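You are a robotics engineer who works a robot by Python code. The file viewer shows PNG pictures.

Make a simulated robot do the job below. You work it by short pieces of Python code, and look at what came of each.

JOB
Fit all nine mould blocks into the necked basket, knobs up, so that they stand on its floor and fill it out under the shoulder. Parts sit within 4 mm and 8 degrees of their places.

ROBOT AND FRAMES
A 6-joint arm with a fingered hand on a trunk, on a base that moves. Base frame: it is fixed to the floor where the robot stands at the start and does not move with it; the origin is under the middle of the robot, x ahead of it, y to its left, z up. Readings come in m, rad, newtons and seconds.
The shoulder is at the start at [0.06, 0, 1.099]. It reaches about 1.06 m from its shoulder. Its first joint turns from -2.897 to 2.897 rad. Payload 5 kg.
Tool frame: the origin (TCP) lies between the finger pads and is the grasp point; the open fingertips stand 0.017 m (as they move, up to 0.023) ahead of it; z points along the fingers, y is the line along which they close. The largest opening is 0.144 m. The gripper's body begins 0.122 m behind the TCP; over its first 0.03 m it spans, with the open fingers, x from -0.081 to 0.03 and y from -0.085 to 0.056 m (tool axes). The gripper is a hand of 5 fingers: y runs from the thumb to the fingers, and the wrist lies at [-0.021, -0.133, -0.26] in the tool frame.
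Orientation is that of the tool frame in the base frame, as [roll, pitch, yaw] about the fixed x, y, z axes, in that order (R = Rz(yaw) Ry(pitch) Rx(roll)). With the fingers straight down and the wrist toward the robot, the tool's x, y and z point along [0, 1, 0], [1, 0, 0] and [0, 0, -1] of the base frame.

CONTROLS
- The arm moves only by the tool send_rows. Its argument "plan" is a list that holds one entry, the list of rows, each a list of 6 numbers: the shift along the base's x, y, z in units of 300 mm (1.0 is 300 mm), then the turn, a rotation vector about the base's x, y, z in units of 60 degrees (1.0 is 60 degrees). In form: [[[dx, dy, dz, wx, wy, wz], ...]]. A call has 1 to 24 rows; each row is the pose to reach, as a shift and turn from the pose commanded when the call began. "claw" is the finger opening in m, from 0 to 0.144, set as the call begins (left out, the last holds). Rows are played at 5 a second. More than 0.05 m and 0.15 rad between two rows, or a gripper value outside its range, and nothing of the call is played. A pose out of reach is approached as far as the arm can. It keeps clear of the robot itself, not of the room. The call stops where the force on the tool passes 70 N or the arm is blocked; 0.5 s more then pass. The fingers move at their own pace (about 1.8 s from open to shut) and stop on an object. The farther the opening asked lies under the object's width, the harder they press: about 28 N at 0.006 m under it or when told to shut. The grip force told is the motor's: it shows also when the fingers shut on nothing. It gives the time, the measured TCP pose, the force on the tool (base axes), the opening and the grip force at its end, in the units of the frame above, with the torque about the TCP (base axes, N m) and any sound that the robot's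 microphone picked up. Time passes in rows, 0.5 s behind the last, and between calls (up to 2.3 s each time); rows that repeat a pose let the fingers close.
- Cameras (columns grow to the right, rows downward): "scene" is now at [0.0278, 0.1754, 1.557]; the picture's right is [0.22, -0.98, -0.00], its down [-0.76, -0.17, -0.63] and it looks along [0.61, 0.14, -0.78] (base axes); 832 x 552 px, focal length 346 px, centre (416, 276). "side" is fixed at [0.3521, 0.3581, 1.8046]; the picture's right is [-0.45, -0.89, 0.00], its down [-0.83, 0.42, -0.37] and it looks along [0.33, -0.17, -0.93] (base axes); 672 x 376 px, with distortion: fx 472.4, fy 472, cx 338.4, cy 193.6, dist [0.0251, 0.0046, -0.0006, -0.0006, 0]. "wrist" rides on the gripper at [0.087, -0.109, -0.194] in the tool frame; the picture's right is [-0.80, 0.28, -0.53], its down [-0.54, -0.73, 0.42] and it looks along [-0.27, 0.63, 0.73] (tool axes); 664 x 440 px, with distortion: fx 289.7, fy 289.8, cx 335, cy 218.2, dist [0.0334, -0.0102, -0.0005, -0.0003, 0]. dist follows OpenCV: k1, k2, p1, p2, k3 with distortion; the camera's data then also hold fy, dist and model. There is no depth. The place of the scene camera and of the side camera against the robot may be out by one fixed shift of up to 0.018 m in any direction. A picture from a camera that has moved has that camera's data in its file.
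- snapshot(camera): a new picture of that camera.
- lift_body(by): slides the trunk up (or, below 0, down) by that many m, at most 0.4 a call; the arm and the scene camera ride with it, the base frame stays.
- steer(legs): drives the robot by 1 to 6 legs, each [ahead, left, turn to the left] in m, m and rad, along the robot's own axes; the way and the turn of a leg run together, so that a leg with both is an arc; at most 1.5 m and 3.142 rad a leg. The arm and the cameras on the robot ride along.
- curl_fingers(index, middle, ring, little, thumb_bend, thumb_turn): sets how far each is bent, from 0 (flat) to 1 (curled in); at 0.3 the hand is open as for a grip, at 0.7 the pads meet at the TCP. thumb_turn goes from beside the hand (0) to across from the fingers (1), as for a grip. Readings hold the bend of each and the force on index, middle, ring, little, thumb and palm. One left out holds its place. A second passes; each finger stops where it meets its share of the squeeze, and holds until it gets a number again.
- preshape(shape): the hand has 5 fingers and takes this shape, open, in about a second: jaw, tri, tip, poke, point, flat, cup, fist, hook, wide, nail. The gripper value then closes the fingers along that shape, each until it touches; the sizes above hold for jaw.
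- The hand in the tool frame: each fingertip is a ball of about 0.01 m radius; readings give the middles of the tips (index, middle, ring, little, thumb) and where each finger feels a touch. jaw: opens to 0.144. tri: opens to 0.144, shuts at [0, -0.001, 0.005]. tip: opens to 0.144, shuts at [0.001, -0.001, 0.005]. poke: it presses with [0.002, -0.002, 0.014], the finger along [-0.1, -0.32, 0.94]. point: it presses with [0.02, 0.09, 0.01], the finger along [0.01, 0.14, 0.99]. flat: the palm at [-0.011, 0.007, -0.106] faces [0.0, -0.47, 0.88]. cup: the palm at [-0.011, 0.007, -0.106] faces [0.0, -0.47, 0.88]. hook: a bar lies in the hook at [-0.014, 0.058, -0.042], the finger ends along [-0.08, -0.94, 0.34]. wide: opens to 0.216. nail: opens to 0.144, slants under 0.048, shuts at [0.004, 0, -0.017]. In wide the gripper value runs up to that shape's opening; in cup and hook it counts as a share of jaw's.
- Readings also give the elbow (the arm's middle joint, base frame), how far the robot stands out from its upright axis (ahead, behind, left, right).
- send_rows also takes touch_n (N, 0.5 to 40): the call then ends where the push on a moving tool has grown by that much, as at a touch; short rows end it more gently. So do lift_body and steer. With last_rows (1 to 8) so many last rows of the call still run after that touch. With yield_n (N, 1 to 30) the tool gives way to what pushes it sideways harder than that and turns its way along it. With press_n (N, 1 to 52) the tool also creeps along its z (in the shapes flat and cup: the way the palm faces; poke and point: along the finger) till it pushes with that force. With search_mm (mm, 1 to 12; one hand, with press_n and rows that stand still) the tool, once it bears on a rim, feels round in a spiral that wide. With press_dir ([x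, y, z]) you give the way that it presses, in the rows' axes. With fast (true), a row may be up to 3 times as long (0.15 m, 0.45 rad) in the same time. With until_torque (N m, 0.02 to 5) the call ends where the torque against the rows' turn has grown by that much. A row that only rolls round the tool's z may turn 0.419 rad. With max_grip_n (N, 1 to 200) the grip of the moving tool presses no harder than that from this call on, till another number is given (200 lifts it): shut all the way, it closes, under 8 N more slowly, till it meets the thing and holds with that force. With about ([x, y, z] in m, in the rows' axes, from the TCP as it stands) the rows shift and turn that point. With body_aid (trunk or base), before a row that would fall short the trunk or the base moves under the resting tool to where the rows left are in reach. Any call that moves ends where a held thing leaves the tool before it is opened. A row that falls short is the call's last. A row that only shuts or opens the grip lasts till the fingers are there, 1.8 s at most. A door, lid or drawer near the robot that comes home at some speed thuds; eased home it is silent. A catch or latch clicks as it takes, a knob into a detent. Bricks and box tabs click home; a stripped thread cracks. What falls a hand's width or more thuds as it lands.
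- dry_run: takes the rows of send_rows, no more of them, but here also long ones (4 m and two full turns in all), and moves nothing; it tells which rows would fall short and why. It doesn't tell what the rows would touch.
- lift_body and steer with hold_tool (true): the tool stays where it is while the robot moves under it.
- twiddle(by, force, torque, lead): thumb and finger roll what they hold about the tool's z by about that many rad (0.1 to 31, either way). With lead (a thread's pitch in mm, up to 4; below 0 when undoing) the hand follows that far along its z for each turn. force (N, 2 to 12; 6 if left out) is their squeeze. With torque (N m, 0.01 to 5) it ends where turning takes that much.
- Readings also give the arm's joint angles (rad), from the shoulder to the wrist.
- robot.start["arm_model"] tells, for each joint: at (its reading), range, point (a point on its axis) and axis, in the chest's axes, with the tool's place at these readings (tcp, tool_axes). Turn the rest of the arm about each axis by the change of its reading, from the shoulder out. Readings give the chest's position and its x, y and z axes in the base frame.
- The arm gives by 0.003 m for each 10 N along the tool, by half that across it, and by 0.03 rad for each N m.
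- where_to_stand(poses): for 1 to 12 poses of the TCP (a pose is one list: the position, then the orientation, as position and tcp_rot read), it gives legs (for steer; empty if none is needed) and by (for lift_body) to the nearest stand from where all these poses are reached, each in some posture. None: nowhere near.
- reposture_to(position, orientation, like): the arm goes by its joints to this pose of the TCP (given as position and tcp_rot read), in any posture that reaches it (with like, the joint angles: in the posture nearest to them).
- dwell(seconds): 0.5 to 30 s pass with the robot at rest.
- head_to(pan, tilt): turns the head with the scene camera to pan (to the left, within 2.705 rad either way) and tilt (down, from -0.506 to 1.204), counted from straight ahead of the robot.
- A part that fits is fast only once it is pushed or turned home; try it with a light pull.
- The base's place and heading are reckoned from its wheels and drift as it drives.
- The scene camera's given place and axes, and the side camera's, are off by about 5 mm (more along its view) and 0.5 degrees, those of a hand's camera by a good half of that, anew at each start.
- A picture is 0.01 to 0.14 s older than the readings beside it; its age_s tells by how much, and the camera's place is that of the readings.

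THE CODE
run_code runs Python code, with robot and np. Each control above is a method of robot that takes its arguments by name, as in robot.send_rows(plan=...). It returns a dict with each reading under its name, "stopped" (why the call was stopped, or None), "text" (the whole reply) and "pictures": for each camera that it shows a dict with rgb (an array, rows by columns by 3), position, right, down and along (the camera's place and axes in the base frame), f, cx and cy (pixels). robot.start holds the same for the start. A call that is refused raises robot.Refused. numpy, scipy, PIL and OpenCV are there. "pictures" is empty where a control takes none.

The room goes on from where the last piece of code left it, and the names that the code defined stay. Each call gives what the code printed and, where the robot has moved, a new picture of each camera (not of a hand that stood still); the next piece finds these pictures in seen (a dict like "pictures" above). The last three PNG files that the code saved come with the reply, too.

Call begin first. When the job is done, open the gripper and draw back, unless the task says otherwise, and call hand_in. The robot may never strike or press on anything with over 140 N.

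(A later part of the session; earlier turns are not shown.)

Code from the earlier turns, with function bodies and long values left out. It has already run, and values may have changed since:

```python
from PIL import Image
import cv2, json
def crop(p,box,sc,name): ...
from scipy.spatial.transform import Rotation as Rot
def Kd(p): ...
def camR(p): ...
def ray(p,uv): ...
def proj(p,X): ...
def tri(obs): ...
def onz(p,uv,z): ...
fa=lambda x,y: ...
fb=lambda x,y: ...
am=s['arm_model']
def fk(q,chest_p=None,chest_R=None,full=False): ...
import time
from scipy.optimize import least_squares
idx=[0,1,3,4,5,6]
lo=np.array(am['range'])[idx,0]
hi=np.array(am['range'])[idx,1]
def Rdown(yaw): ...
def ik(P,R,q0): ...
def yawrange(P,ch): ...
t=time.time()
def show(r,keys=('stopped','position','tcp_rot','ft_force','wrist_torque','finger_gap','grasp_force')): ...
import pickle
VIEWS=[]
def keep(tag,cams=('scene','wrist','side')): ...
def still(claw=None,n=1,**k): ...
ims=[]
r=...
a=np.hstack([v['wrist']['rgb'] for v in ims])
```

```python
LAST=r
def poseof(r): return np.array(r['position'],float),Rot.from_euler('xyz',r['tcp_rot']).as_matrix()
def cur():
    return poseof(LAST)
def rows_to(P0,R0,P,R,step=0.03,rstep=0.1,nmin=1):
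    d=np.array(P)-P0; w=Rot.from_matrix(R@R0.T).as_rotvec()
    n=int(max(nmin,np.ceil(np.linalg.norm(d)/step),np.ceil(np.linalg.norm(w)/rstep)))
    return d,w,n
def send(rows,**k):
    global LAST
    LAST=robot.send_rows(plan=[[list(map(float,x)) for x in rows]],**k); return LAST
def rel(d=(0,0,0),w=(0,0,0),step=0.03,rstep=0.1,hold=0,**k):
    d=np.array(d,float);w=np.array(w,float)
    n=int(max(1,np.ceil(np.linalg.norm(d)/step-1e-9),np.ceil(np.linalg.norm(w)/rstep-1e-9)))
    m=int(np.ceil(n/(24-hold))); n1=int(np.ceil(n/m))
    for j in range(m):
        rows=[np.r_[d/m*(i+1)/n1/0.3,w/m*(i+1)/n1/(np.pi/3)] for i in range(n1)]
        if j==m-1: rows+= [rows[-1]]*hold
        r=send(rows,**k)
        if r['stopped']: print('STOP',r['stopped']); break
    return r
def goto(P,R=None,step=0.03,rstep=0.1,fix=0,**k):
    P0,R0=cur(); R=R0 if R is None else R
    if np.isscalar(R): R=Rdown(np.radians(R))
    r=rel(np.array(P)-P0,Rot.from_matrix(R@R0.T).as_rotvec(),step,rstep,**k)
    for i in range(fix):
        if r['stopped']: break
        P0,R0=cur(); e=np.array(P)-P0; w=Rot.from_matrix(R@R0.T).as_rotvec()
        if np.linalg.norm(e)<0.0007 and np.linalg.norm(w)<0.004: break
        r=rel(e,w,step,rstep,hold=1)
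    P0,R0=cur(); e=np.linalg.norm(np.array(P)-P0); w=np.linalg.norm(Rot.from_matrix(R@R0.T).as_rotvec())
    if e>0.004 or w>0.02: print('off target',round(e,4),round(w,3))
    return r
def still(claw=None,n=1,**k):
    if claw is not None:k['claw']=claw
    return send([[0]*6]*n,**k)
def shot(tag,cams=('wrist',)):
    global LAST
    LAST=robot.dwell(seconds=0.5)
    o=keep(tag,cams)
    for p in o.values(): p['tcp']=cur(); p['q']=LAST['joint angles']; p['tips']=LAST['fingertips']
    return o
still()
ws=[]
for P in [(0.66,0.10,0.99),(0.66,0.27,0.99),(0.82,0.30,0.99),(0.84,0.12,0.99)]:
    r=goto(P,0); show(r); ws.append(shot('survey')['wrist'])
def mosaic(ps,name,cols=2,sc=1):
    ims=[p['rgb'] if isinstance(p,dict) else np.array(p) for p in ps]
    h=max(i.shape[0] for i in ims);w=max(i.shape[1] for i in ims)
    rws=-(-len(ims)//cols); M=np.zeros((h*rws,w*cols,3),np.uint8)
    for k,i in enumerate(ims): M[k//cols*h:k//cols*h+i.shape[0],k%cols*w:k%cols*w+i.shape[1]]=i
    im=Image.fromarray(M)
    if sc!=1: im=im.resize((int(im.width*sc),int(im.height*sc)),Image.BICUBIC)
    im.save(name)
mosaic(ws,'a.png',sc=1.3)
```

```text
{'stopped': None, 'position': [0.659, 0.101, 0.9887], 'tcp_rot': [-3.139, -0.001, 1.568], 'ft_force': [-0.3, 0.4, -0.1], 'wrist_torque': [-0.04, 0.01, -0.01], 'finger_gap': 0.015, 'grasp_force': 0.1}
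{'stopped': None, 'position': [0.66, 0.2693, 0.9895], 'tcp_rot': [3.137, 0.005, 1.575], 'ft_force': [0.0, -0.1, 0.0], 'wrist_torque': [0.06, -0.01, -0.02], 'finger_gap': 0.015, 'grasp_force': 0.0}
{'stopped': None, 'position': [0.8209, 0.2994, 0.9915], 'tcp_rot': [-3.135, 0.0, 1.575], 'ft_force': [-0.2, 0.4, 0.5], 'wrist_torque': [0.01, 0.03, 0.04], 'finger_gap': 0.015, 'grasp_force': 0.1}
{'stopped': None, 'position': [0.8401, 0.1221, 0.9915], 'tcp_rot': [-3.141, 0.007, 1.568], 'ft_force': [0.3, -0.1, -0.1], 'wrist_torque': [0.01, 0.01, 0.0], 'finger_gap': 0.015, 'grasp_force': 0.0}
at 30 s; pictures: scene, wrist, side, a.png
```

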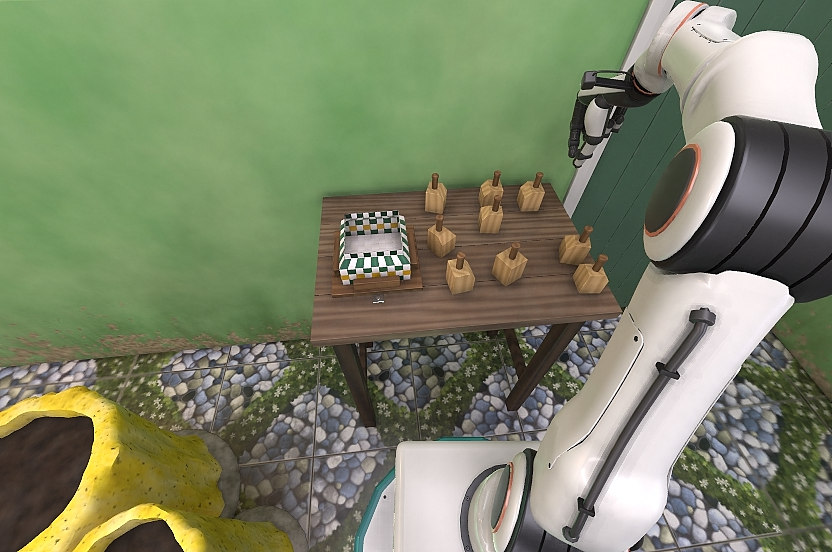

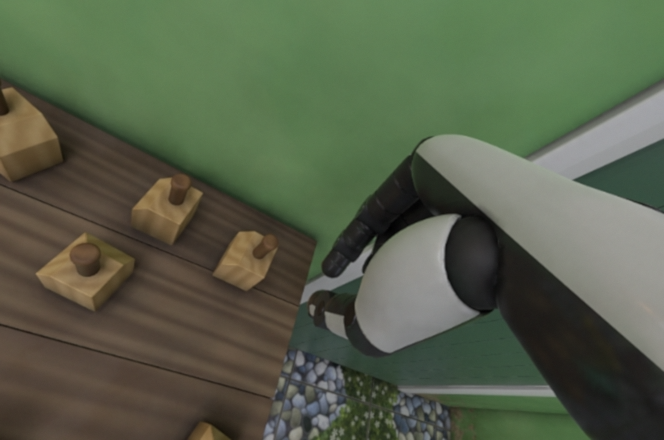

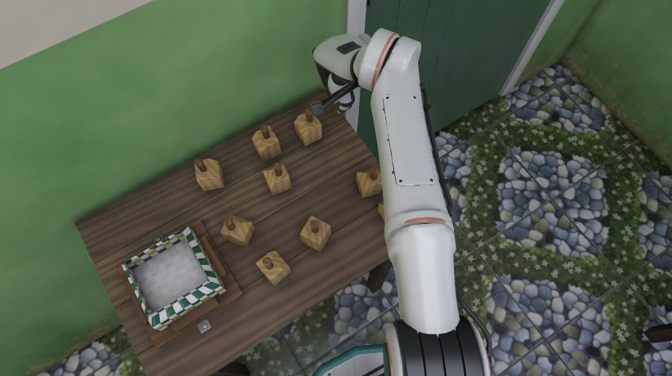

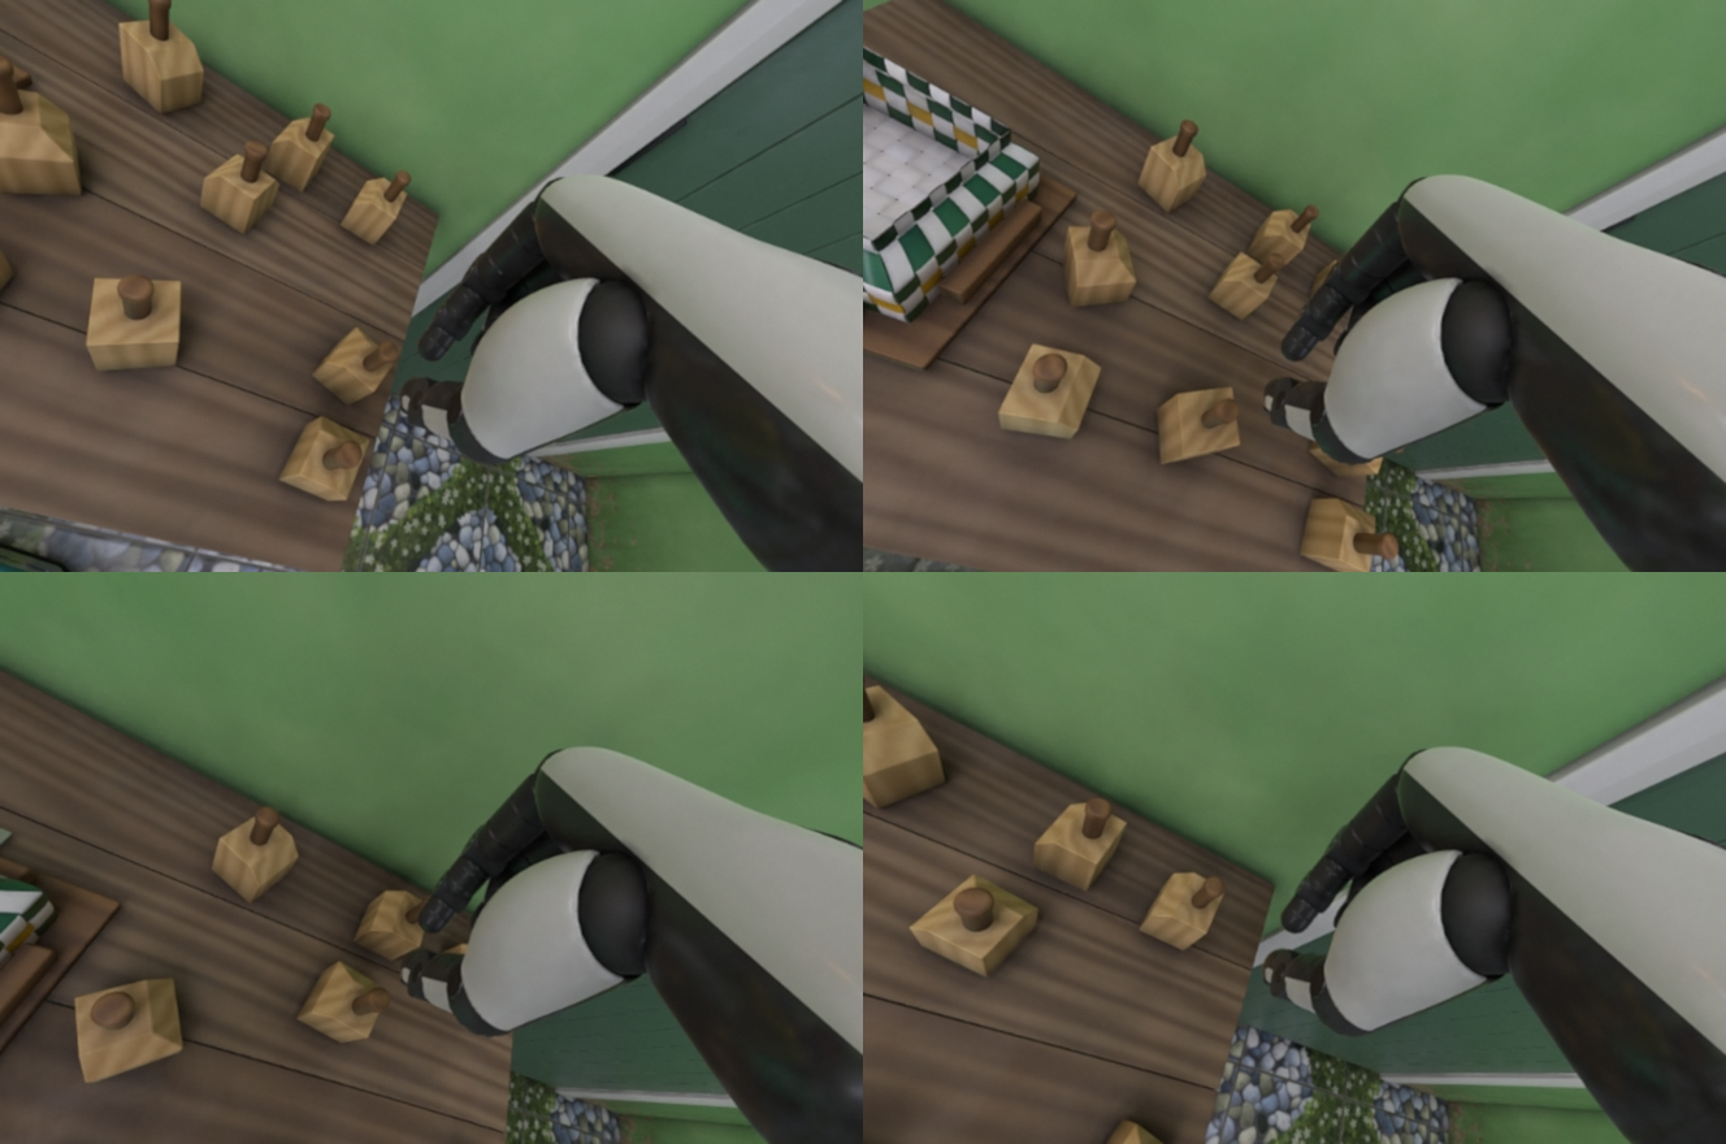

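```python
ws=[]
for P,y in [((0.76,0.10,0.99),0),((0.76,0.24,0.99),0),((0.76,0.42,0.99),0),((0.66,0.44,0.99),0),((0.66,0.56,0.99),0),((0.56,0.52,0.99),0),((0.74,0.56,0.99),50),((0.74,0.62,0.99),90)]:
    r=goto(P,y); ws.append(shot('survey')['wrist'])
    if r['stopped']: break
mosaic(ws[:4],'a.png',sc=1.3);mosaic(ws[4:],'b.png',sc=1.3)
```

```text
at 48 s; pictures: scene, wrist, side, a.png, b.png
```

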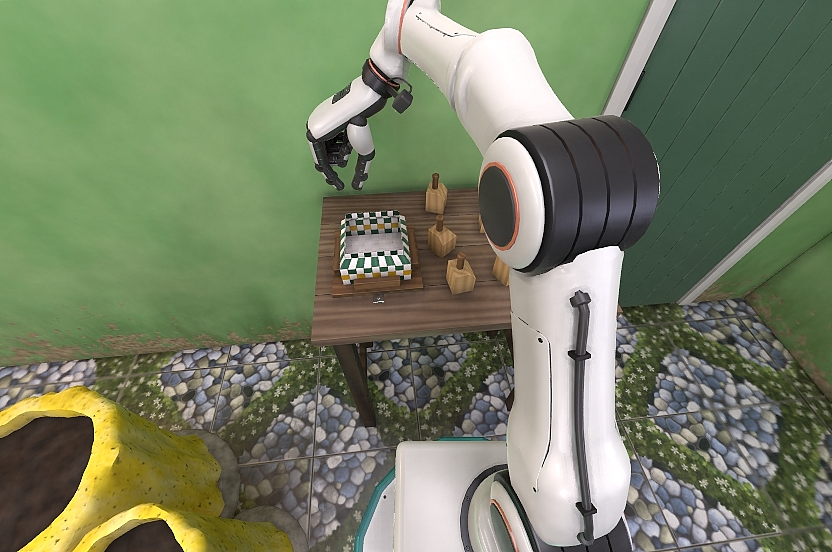

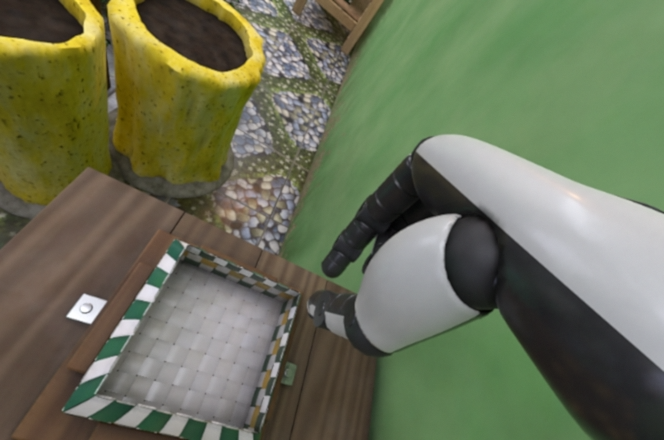

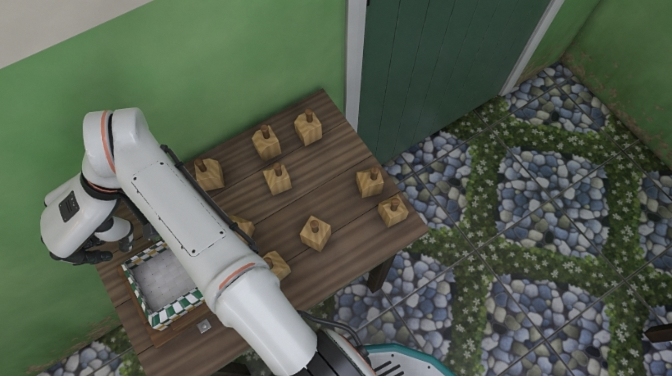

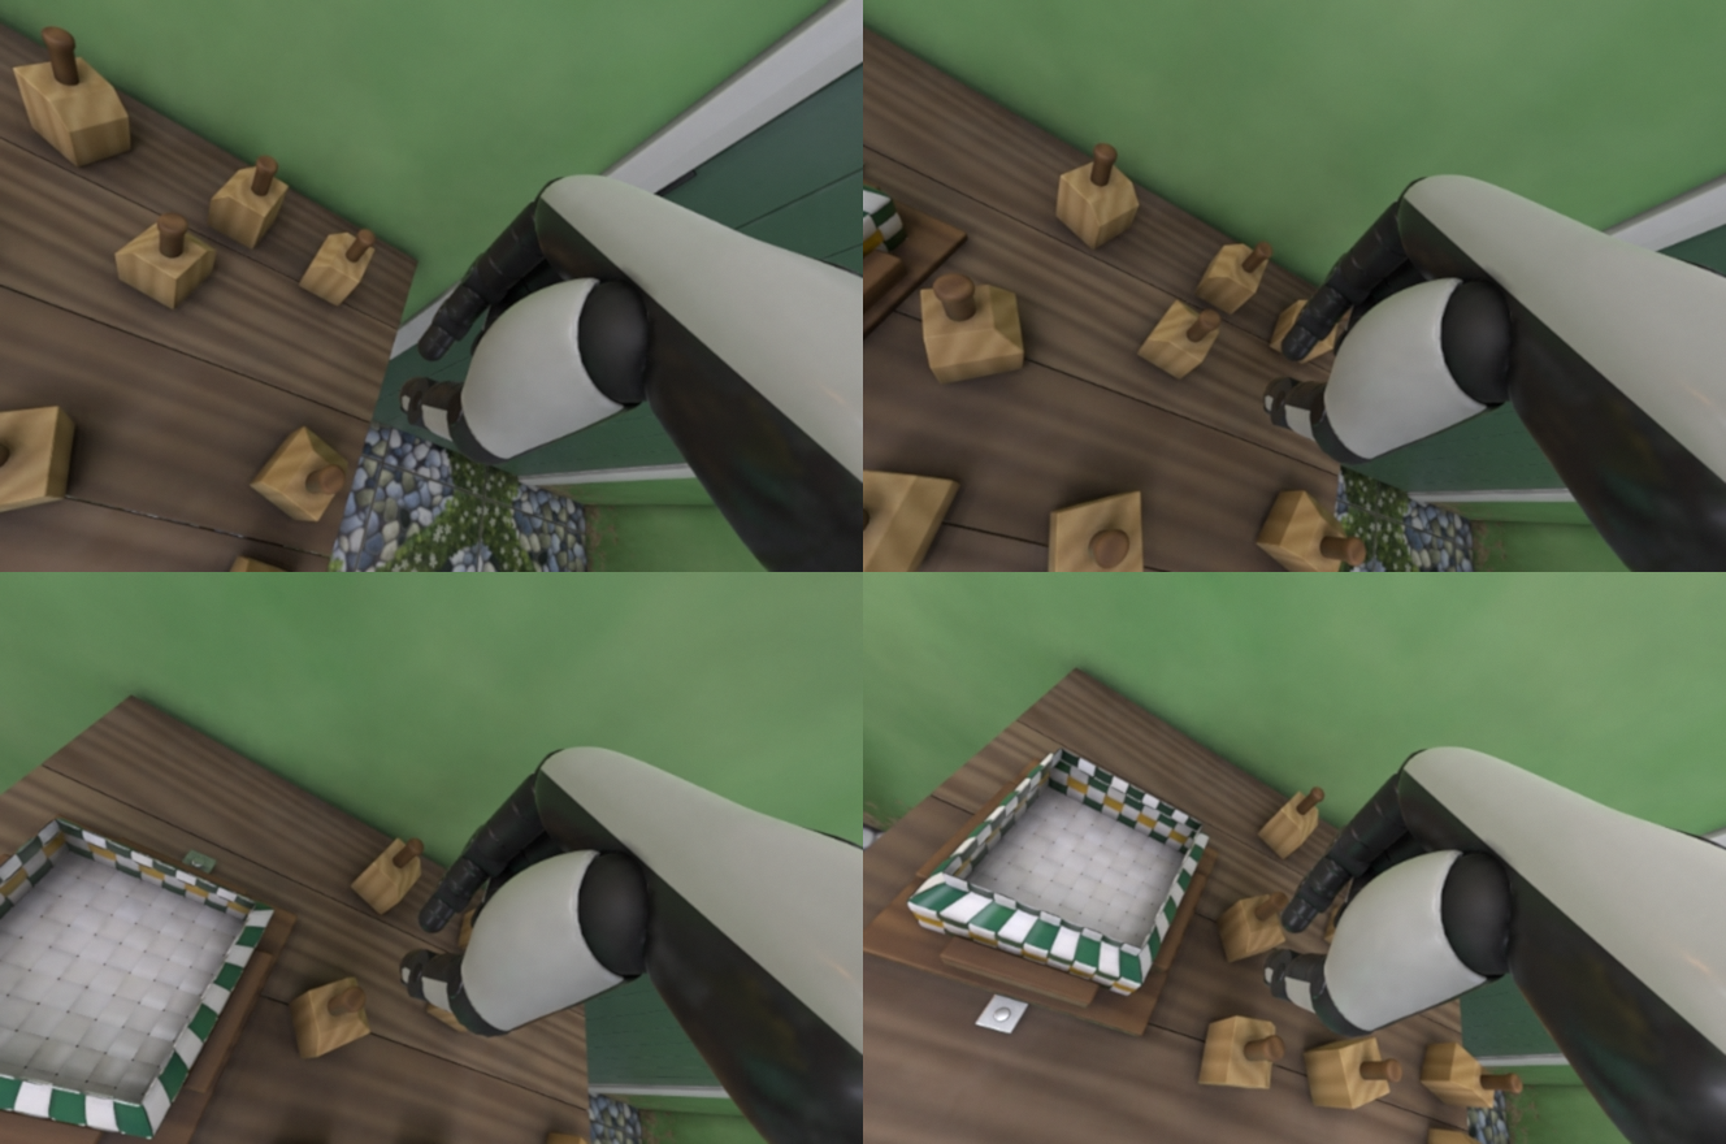

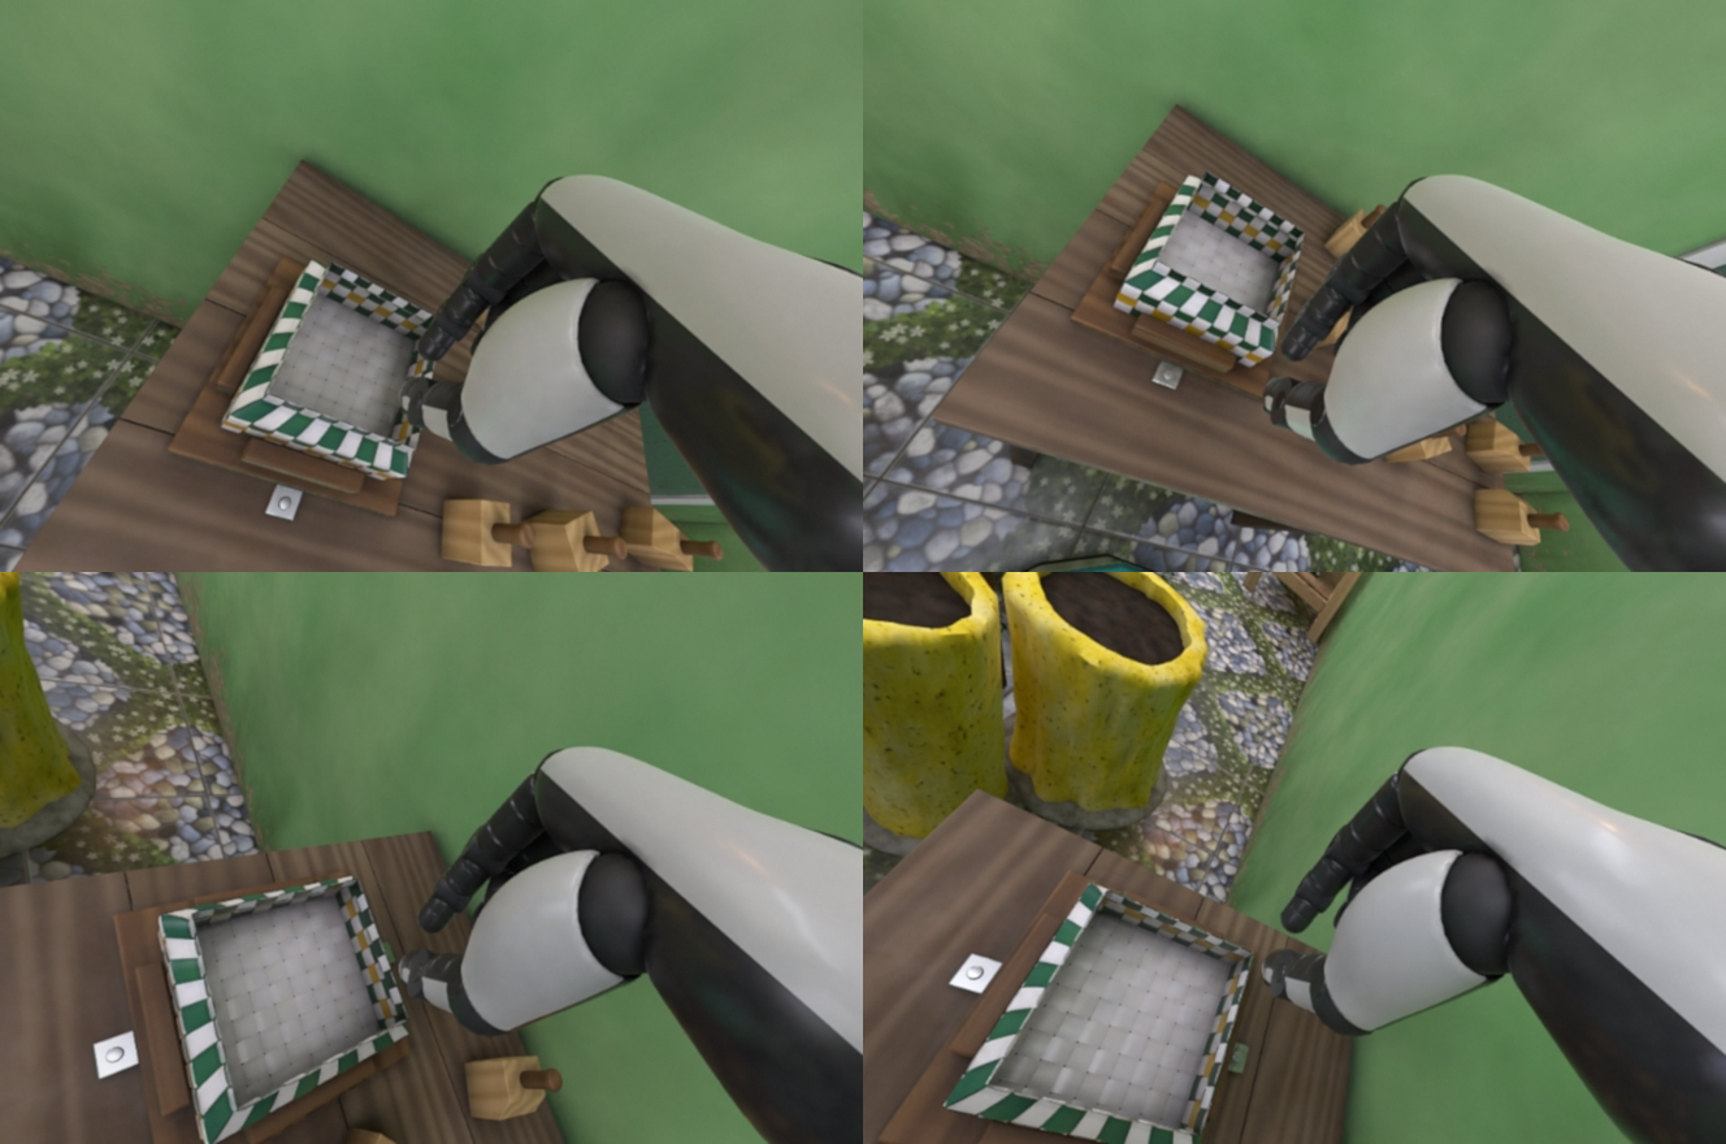

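```python
ws=[]
for P,y in [((0.66,0.58,1.0),40),((0.62,0.54,1.0),-30),((0.60,0.52,0.99),-80),((0.64,0.36,0.99),-80),((0.72,0.22,0.99),-70),((0.58,0.20,0.99),-70),((0.56,0.06,0.99),-60),((0.70,0.04,0.99),-10),((0.76,0.14,0.99),60),((0.78,0.34,0.99),70),((0.72,0.42,0.99),80),((0.68,0.22,0.99),80)]:
    r=goto(P,y); ws.append(shot('survey')['wrist'])
    if r['stopped']: break
mosaic(ws[:4],'a.png',sc=1.3);mosaic(ws[4:8],'b.png',sc=1.3);mosaic(ws[8:],'c.png',sc=1.3)
print([(p['id'],p['cam']) for p in VIEWS])
```

```text
off target 0.004 0.008
[(0, 'scene'), (1, 'wrist'), (2, 'side'), (3, 'scene'), (4, 'wrist'), (5, 'side'), (6, 'scene'), (7, 'wrist'), (8, 'side'), (9, 'scene'), (10, 'wrist'), (11, 'side'), (12, 'wrist'), (13, 'wrist'), (14, 'wrist'), (15, 'wrist'), (16, 'wrist'), (17, 'wrist'), (18, 'wrist'), (19, 'wrist'), (20, 'wrist'), (21, 'wrist'), (22, 'wrist'), (23, 'wrist'), (24, 'wrist'), (25, 'wrist'), (26, 'wrist'), (27, 'wrist'), (28, 'wrist'), (29, 'wrist'), (30, 'wrist'), (31, 'wrist'), (32, 'wrist'), (33, 'wrist'), (34, 'wrist'), (35, 'wrist')]
at 80 s; pictures: scene, wrist, side, a.png, b.png, c.png
```

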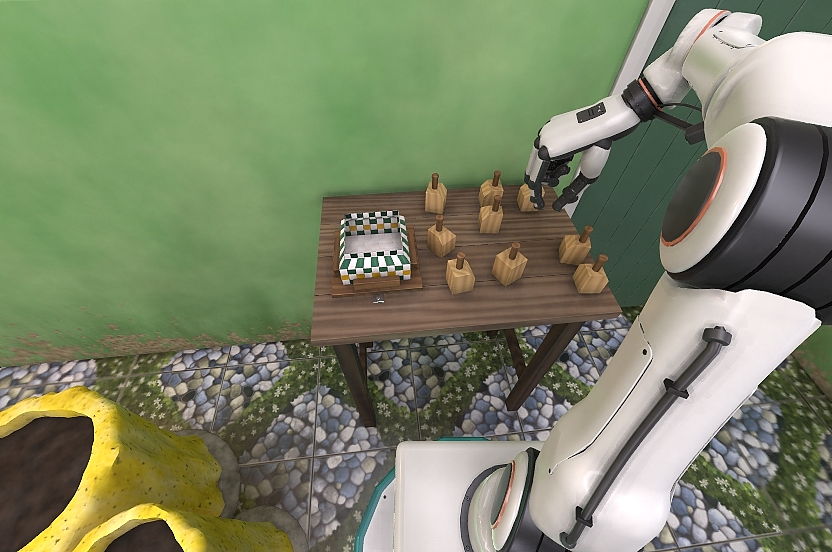

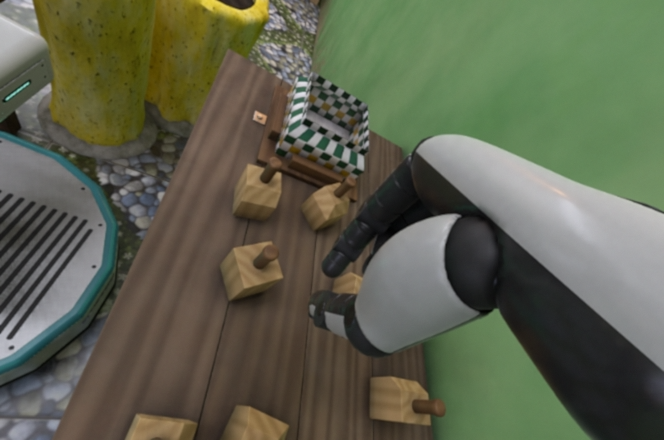

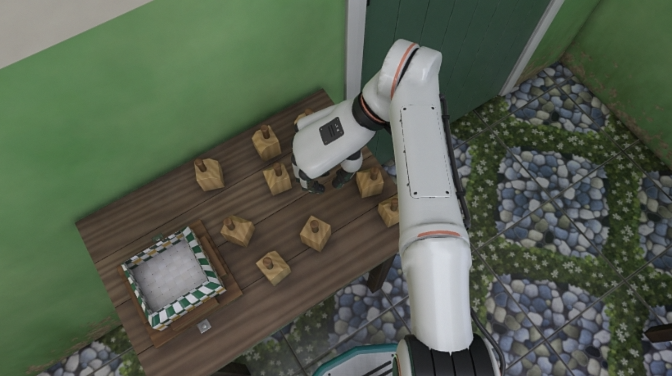

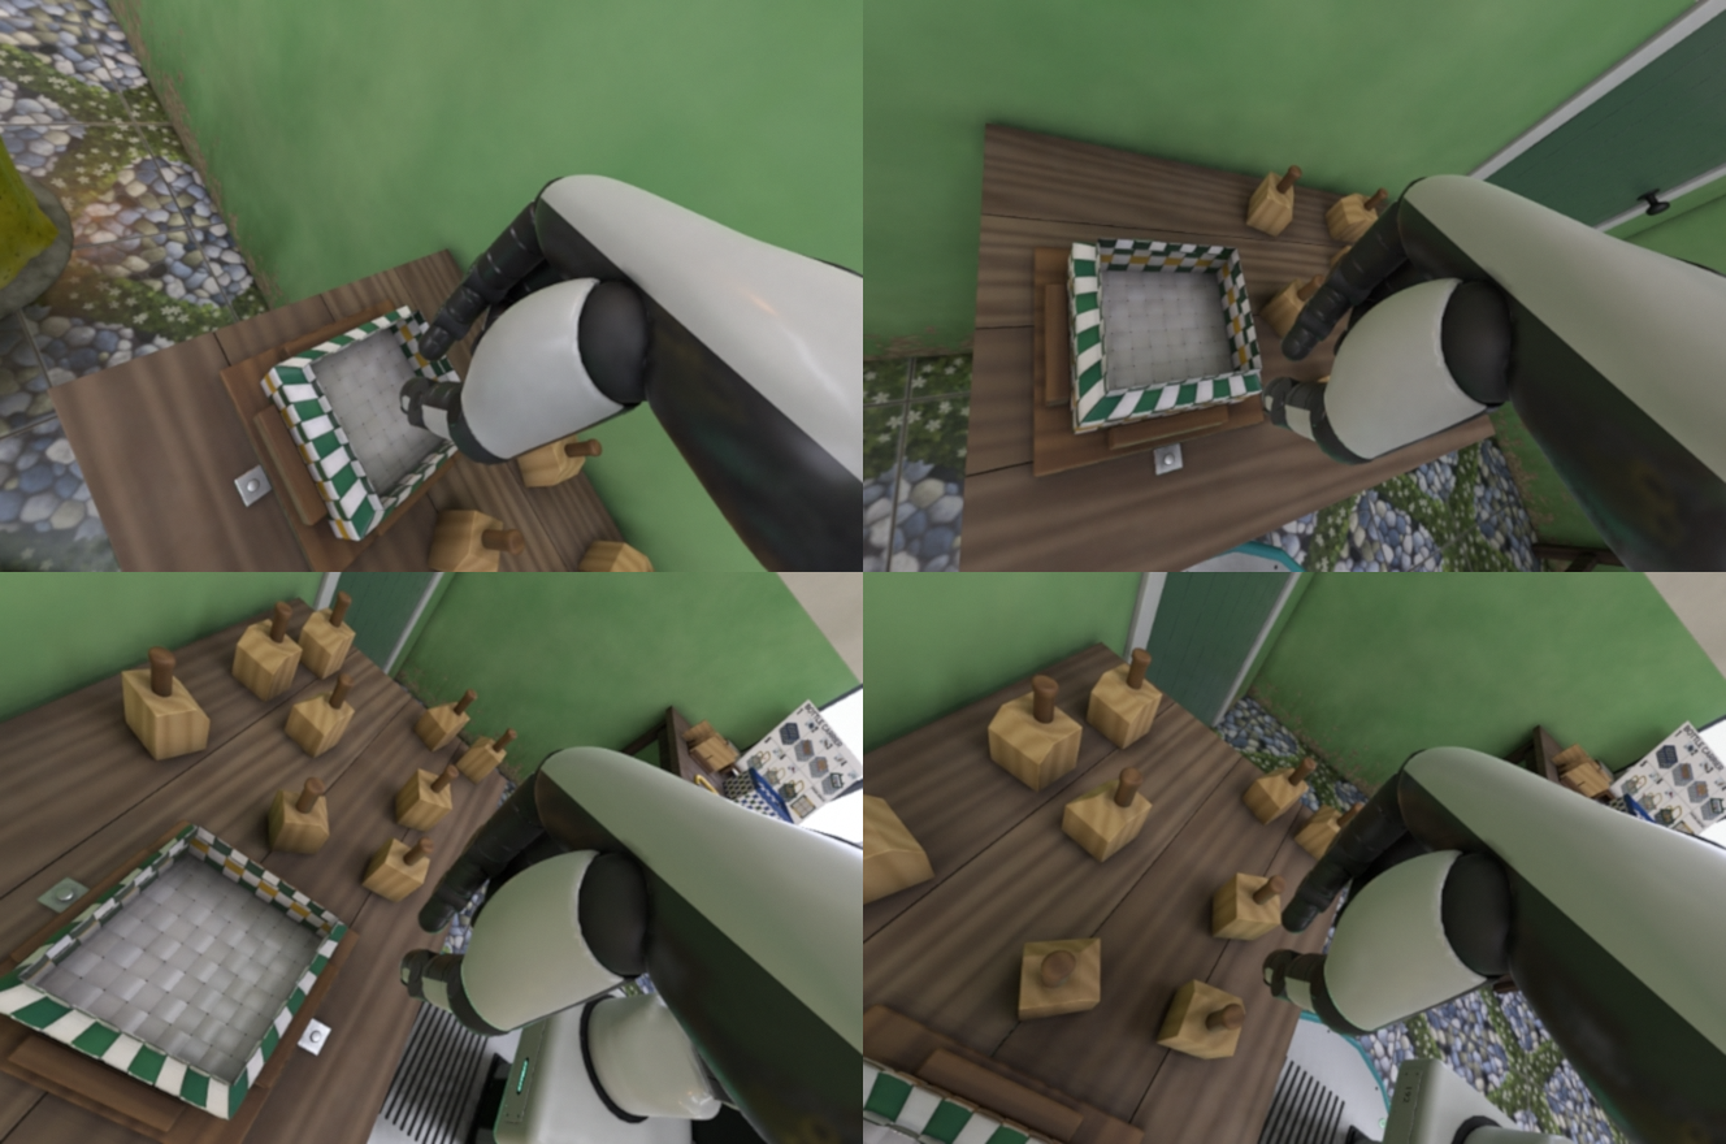

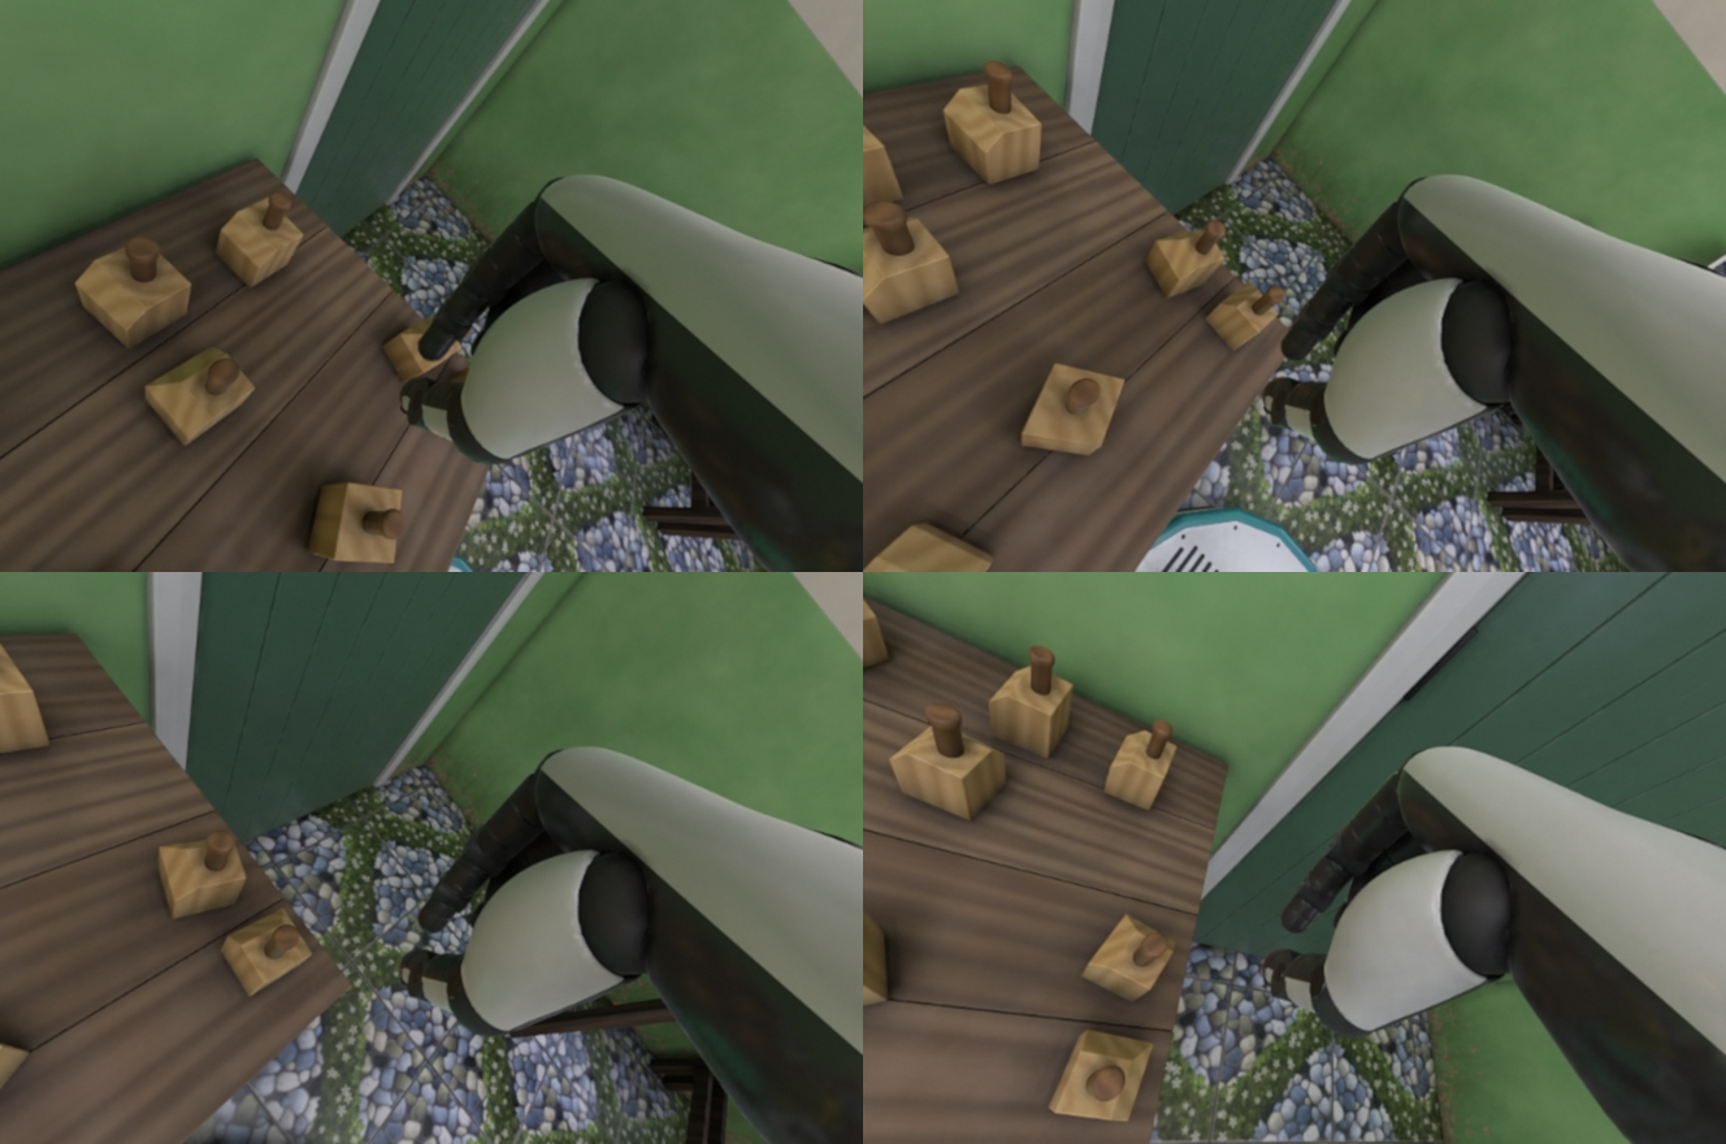

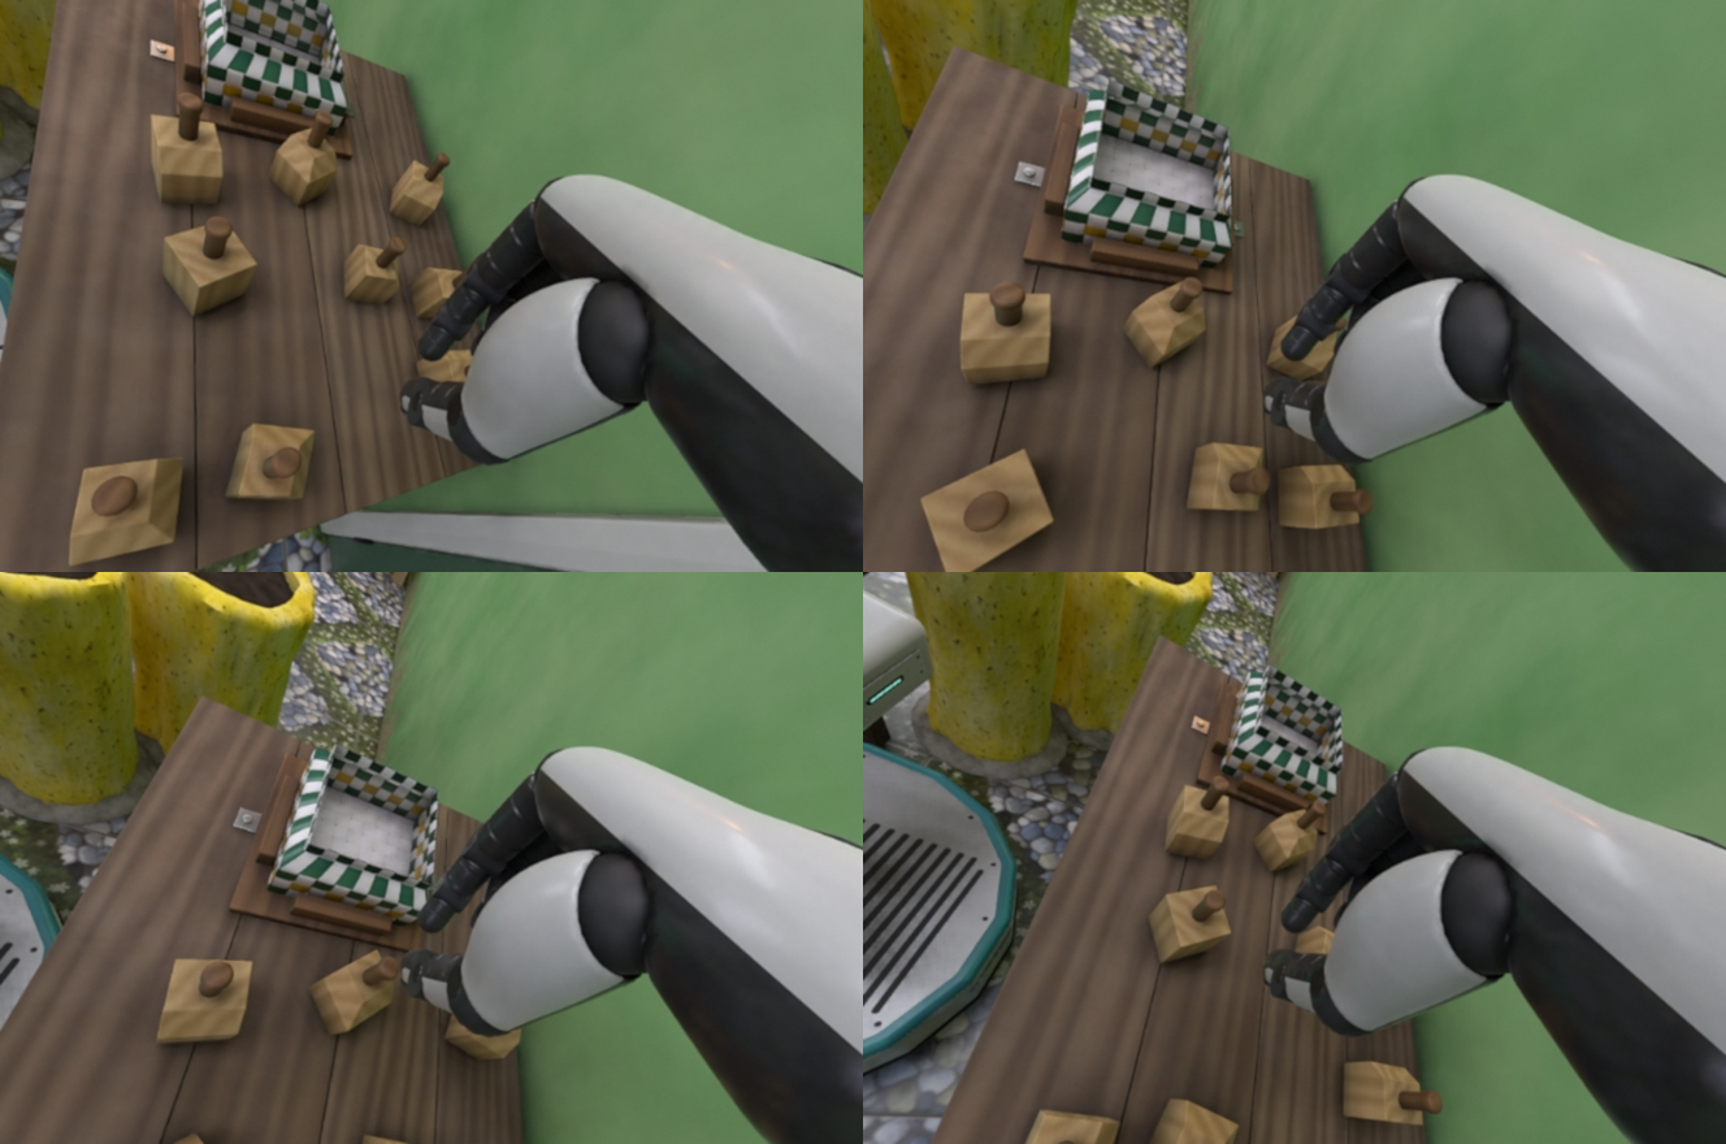

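```python
pickle.dump(VIEWS,open('views.pkl','wb'))
def mz(x,y): return ((x%863.2+.5)/1.3-.5,(y%572+.5)/1.3-.5)
ob={12:{4:(255,148),2:(321,110),3:(401,178),7:(135,291),8:(387,352),9:(346,456)},
13:{1:(1188,127),5:(1103,220),6:(1050,365),7:(1225,410),4:(1274,264),2:(1311,212)},
14:{1:(266,817),5:(111,1008),4:(375,1000)},15:{2:(1097,809),4:(973,902),3:(1214,885)},
27:{2:(1044,685),3:(1140,657),4:(1131,777),6:(1230,1014),5:(1057,966),7:(1275,885),8:(1307,765)},
30:{8:(220,843),9:(285,936)},32:{9:(113,496),8:(286,460),7:(217,227),6:(190,100),5:(323,119),1:(441,159),4:(396,244)}}
KN={}
for b in range(1,10):
    X,e=tri([(VIEWS[v],mz(*o[b])) for v,o in ob.items() if b in o]); KN[b]=X; print(b,X,e)
def vcam(p,C,size=220,span=0.13,up=(0,0,1)):
    o=np.array(p['position'],float); z=np.array(C)-o; d=np.linalg.norm(z); z/=d
    x=np.cross(z,up); x/=np.linalg.norm(x); y=np.cross(z,x); f=size*d/span
    u,v=np.meshgrid(np.arange(size),np.arange(size))
    D=((u-size/2)/f)[...,None]*x+((v-size/2)/f)[...,None]*y+z
    uv=proj(p,o+D.reshape(-1,3)).reshape(size,size,2).astype(np.float32)
    im=cv2.remap(p['rgb'],uv[...,0],uv[...,1],cv2.INTER_CUBIC)
    return dict(rgb=im,position=o,right=x,down=y,along=z,f=f,cx=size/2,cy=size/2)
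# hand mask in the wrist picture
HM=np.zeros((440,664),np.uint8)
cv2.fillPoly(HM,[np.array([(410,145),(435,128),(480,133),(560,172),(664,205),(664,440),(570,440),(520,365),(490,325),(385,362),(345,345),(300,320),(305,285),(318,262),(335,232),(375,190)])],1)
def visible(p,C,m=25):
    if (np.array(C)-p['position'])@p['along']<0.05: return False
    u,v=proj(p,C)[0]; H,W=p['rgb'].shape[:2]
    if not(m<u<W-m and m<v<H-m): return False
    if p['cam']=='wrist' and HM[max(0,int(v)-m//2):int(v)+m//2+1,max(0,int(u)-m//2):int(u)+m//2+1].any(): return False
    return True
def sheet(bs,name,n=7):
    T=[]
    for b in bs:
        C=KN[b]-[0,0,0.055]
        vs=sorted([p for p in VIEWS[12:] if visible(p,C)],key=lambda p:np.linalg.norm(p['position']-C))[:n]
        for p in vs:
            im=vcam(p,C,250,0.125)['rgb'].copy(); im=np.clip(im*1.35,0,255).astype(np.uint8)
            cv2.putText(im,f"b{b} v{p['id']}",(3,14),0,0.5,(255,255,255),1); T.append(im)
        T+=[np.zeros((250,250,3),np.uint8)]*(n-len(vs))
    mosaic(T,name,cols=n)
sheet([1,2,3,4,5],'a.png');sheet([6,7,8,9],'b.png')
```

```text
1 [0.8872 0.4308 0.8993] [0.0015, 0.0004, 0.0015]
2 [0.8977 0.2728 0.9025] [0.0017, 0.0026, 0.0013, 0.0025]
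3 [0.8943 0.167  0.899 ] [0.0022, 0.0014, 0.0013]
4 [0.8002 0.2857 0.9015] [0.0028, 0.0031, 0.0009, 0.0011, 0.0026, 0.0015]
5 [0.7331 0.4267 0.899 ] [0.0015, 0.0018, 0.0013, 0.0004]
6 [0.6205 0.3881 0.9015] [0.0007, 0.0015, 0.0014]
7 [0.6468 0.2705 0.899 ] [0.002, 0.0016, 0.0014, 0.0001]
8 [0.6993 0.1021 0.8972] [0.0007, 0.0009, 0.0028, 0.0017]
9 [0.6148 0.0966 0.8894] [0.0008, 0.0031, 0.0023]
at 80 s; pictures: a.png, b.png
```

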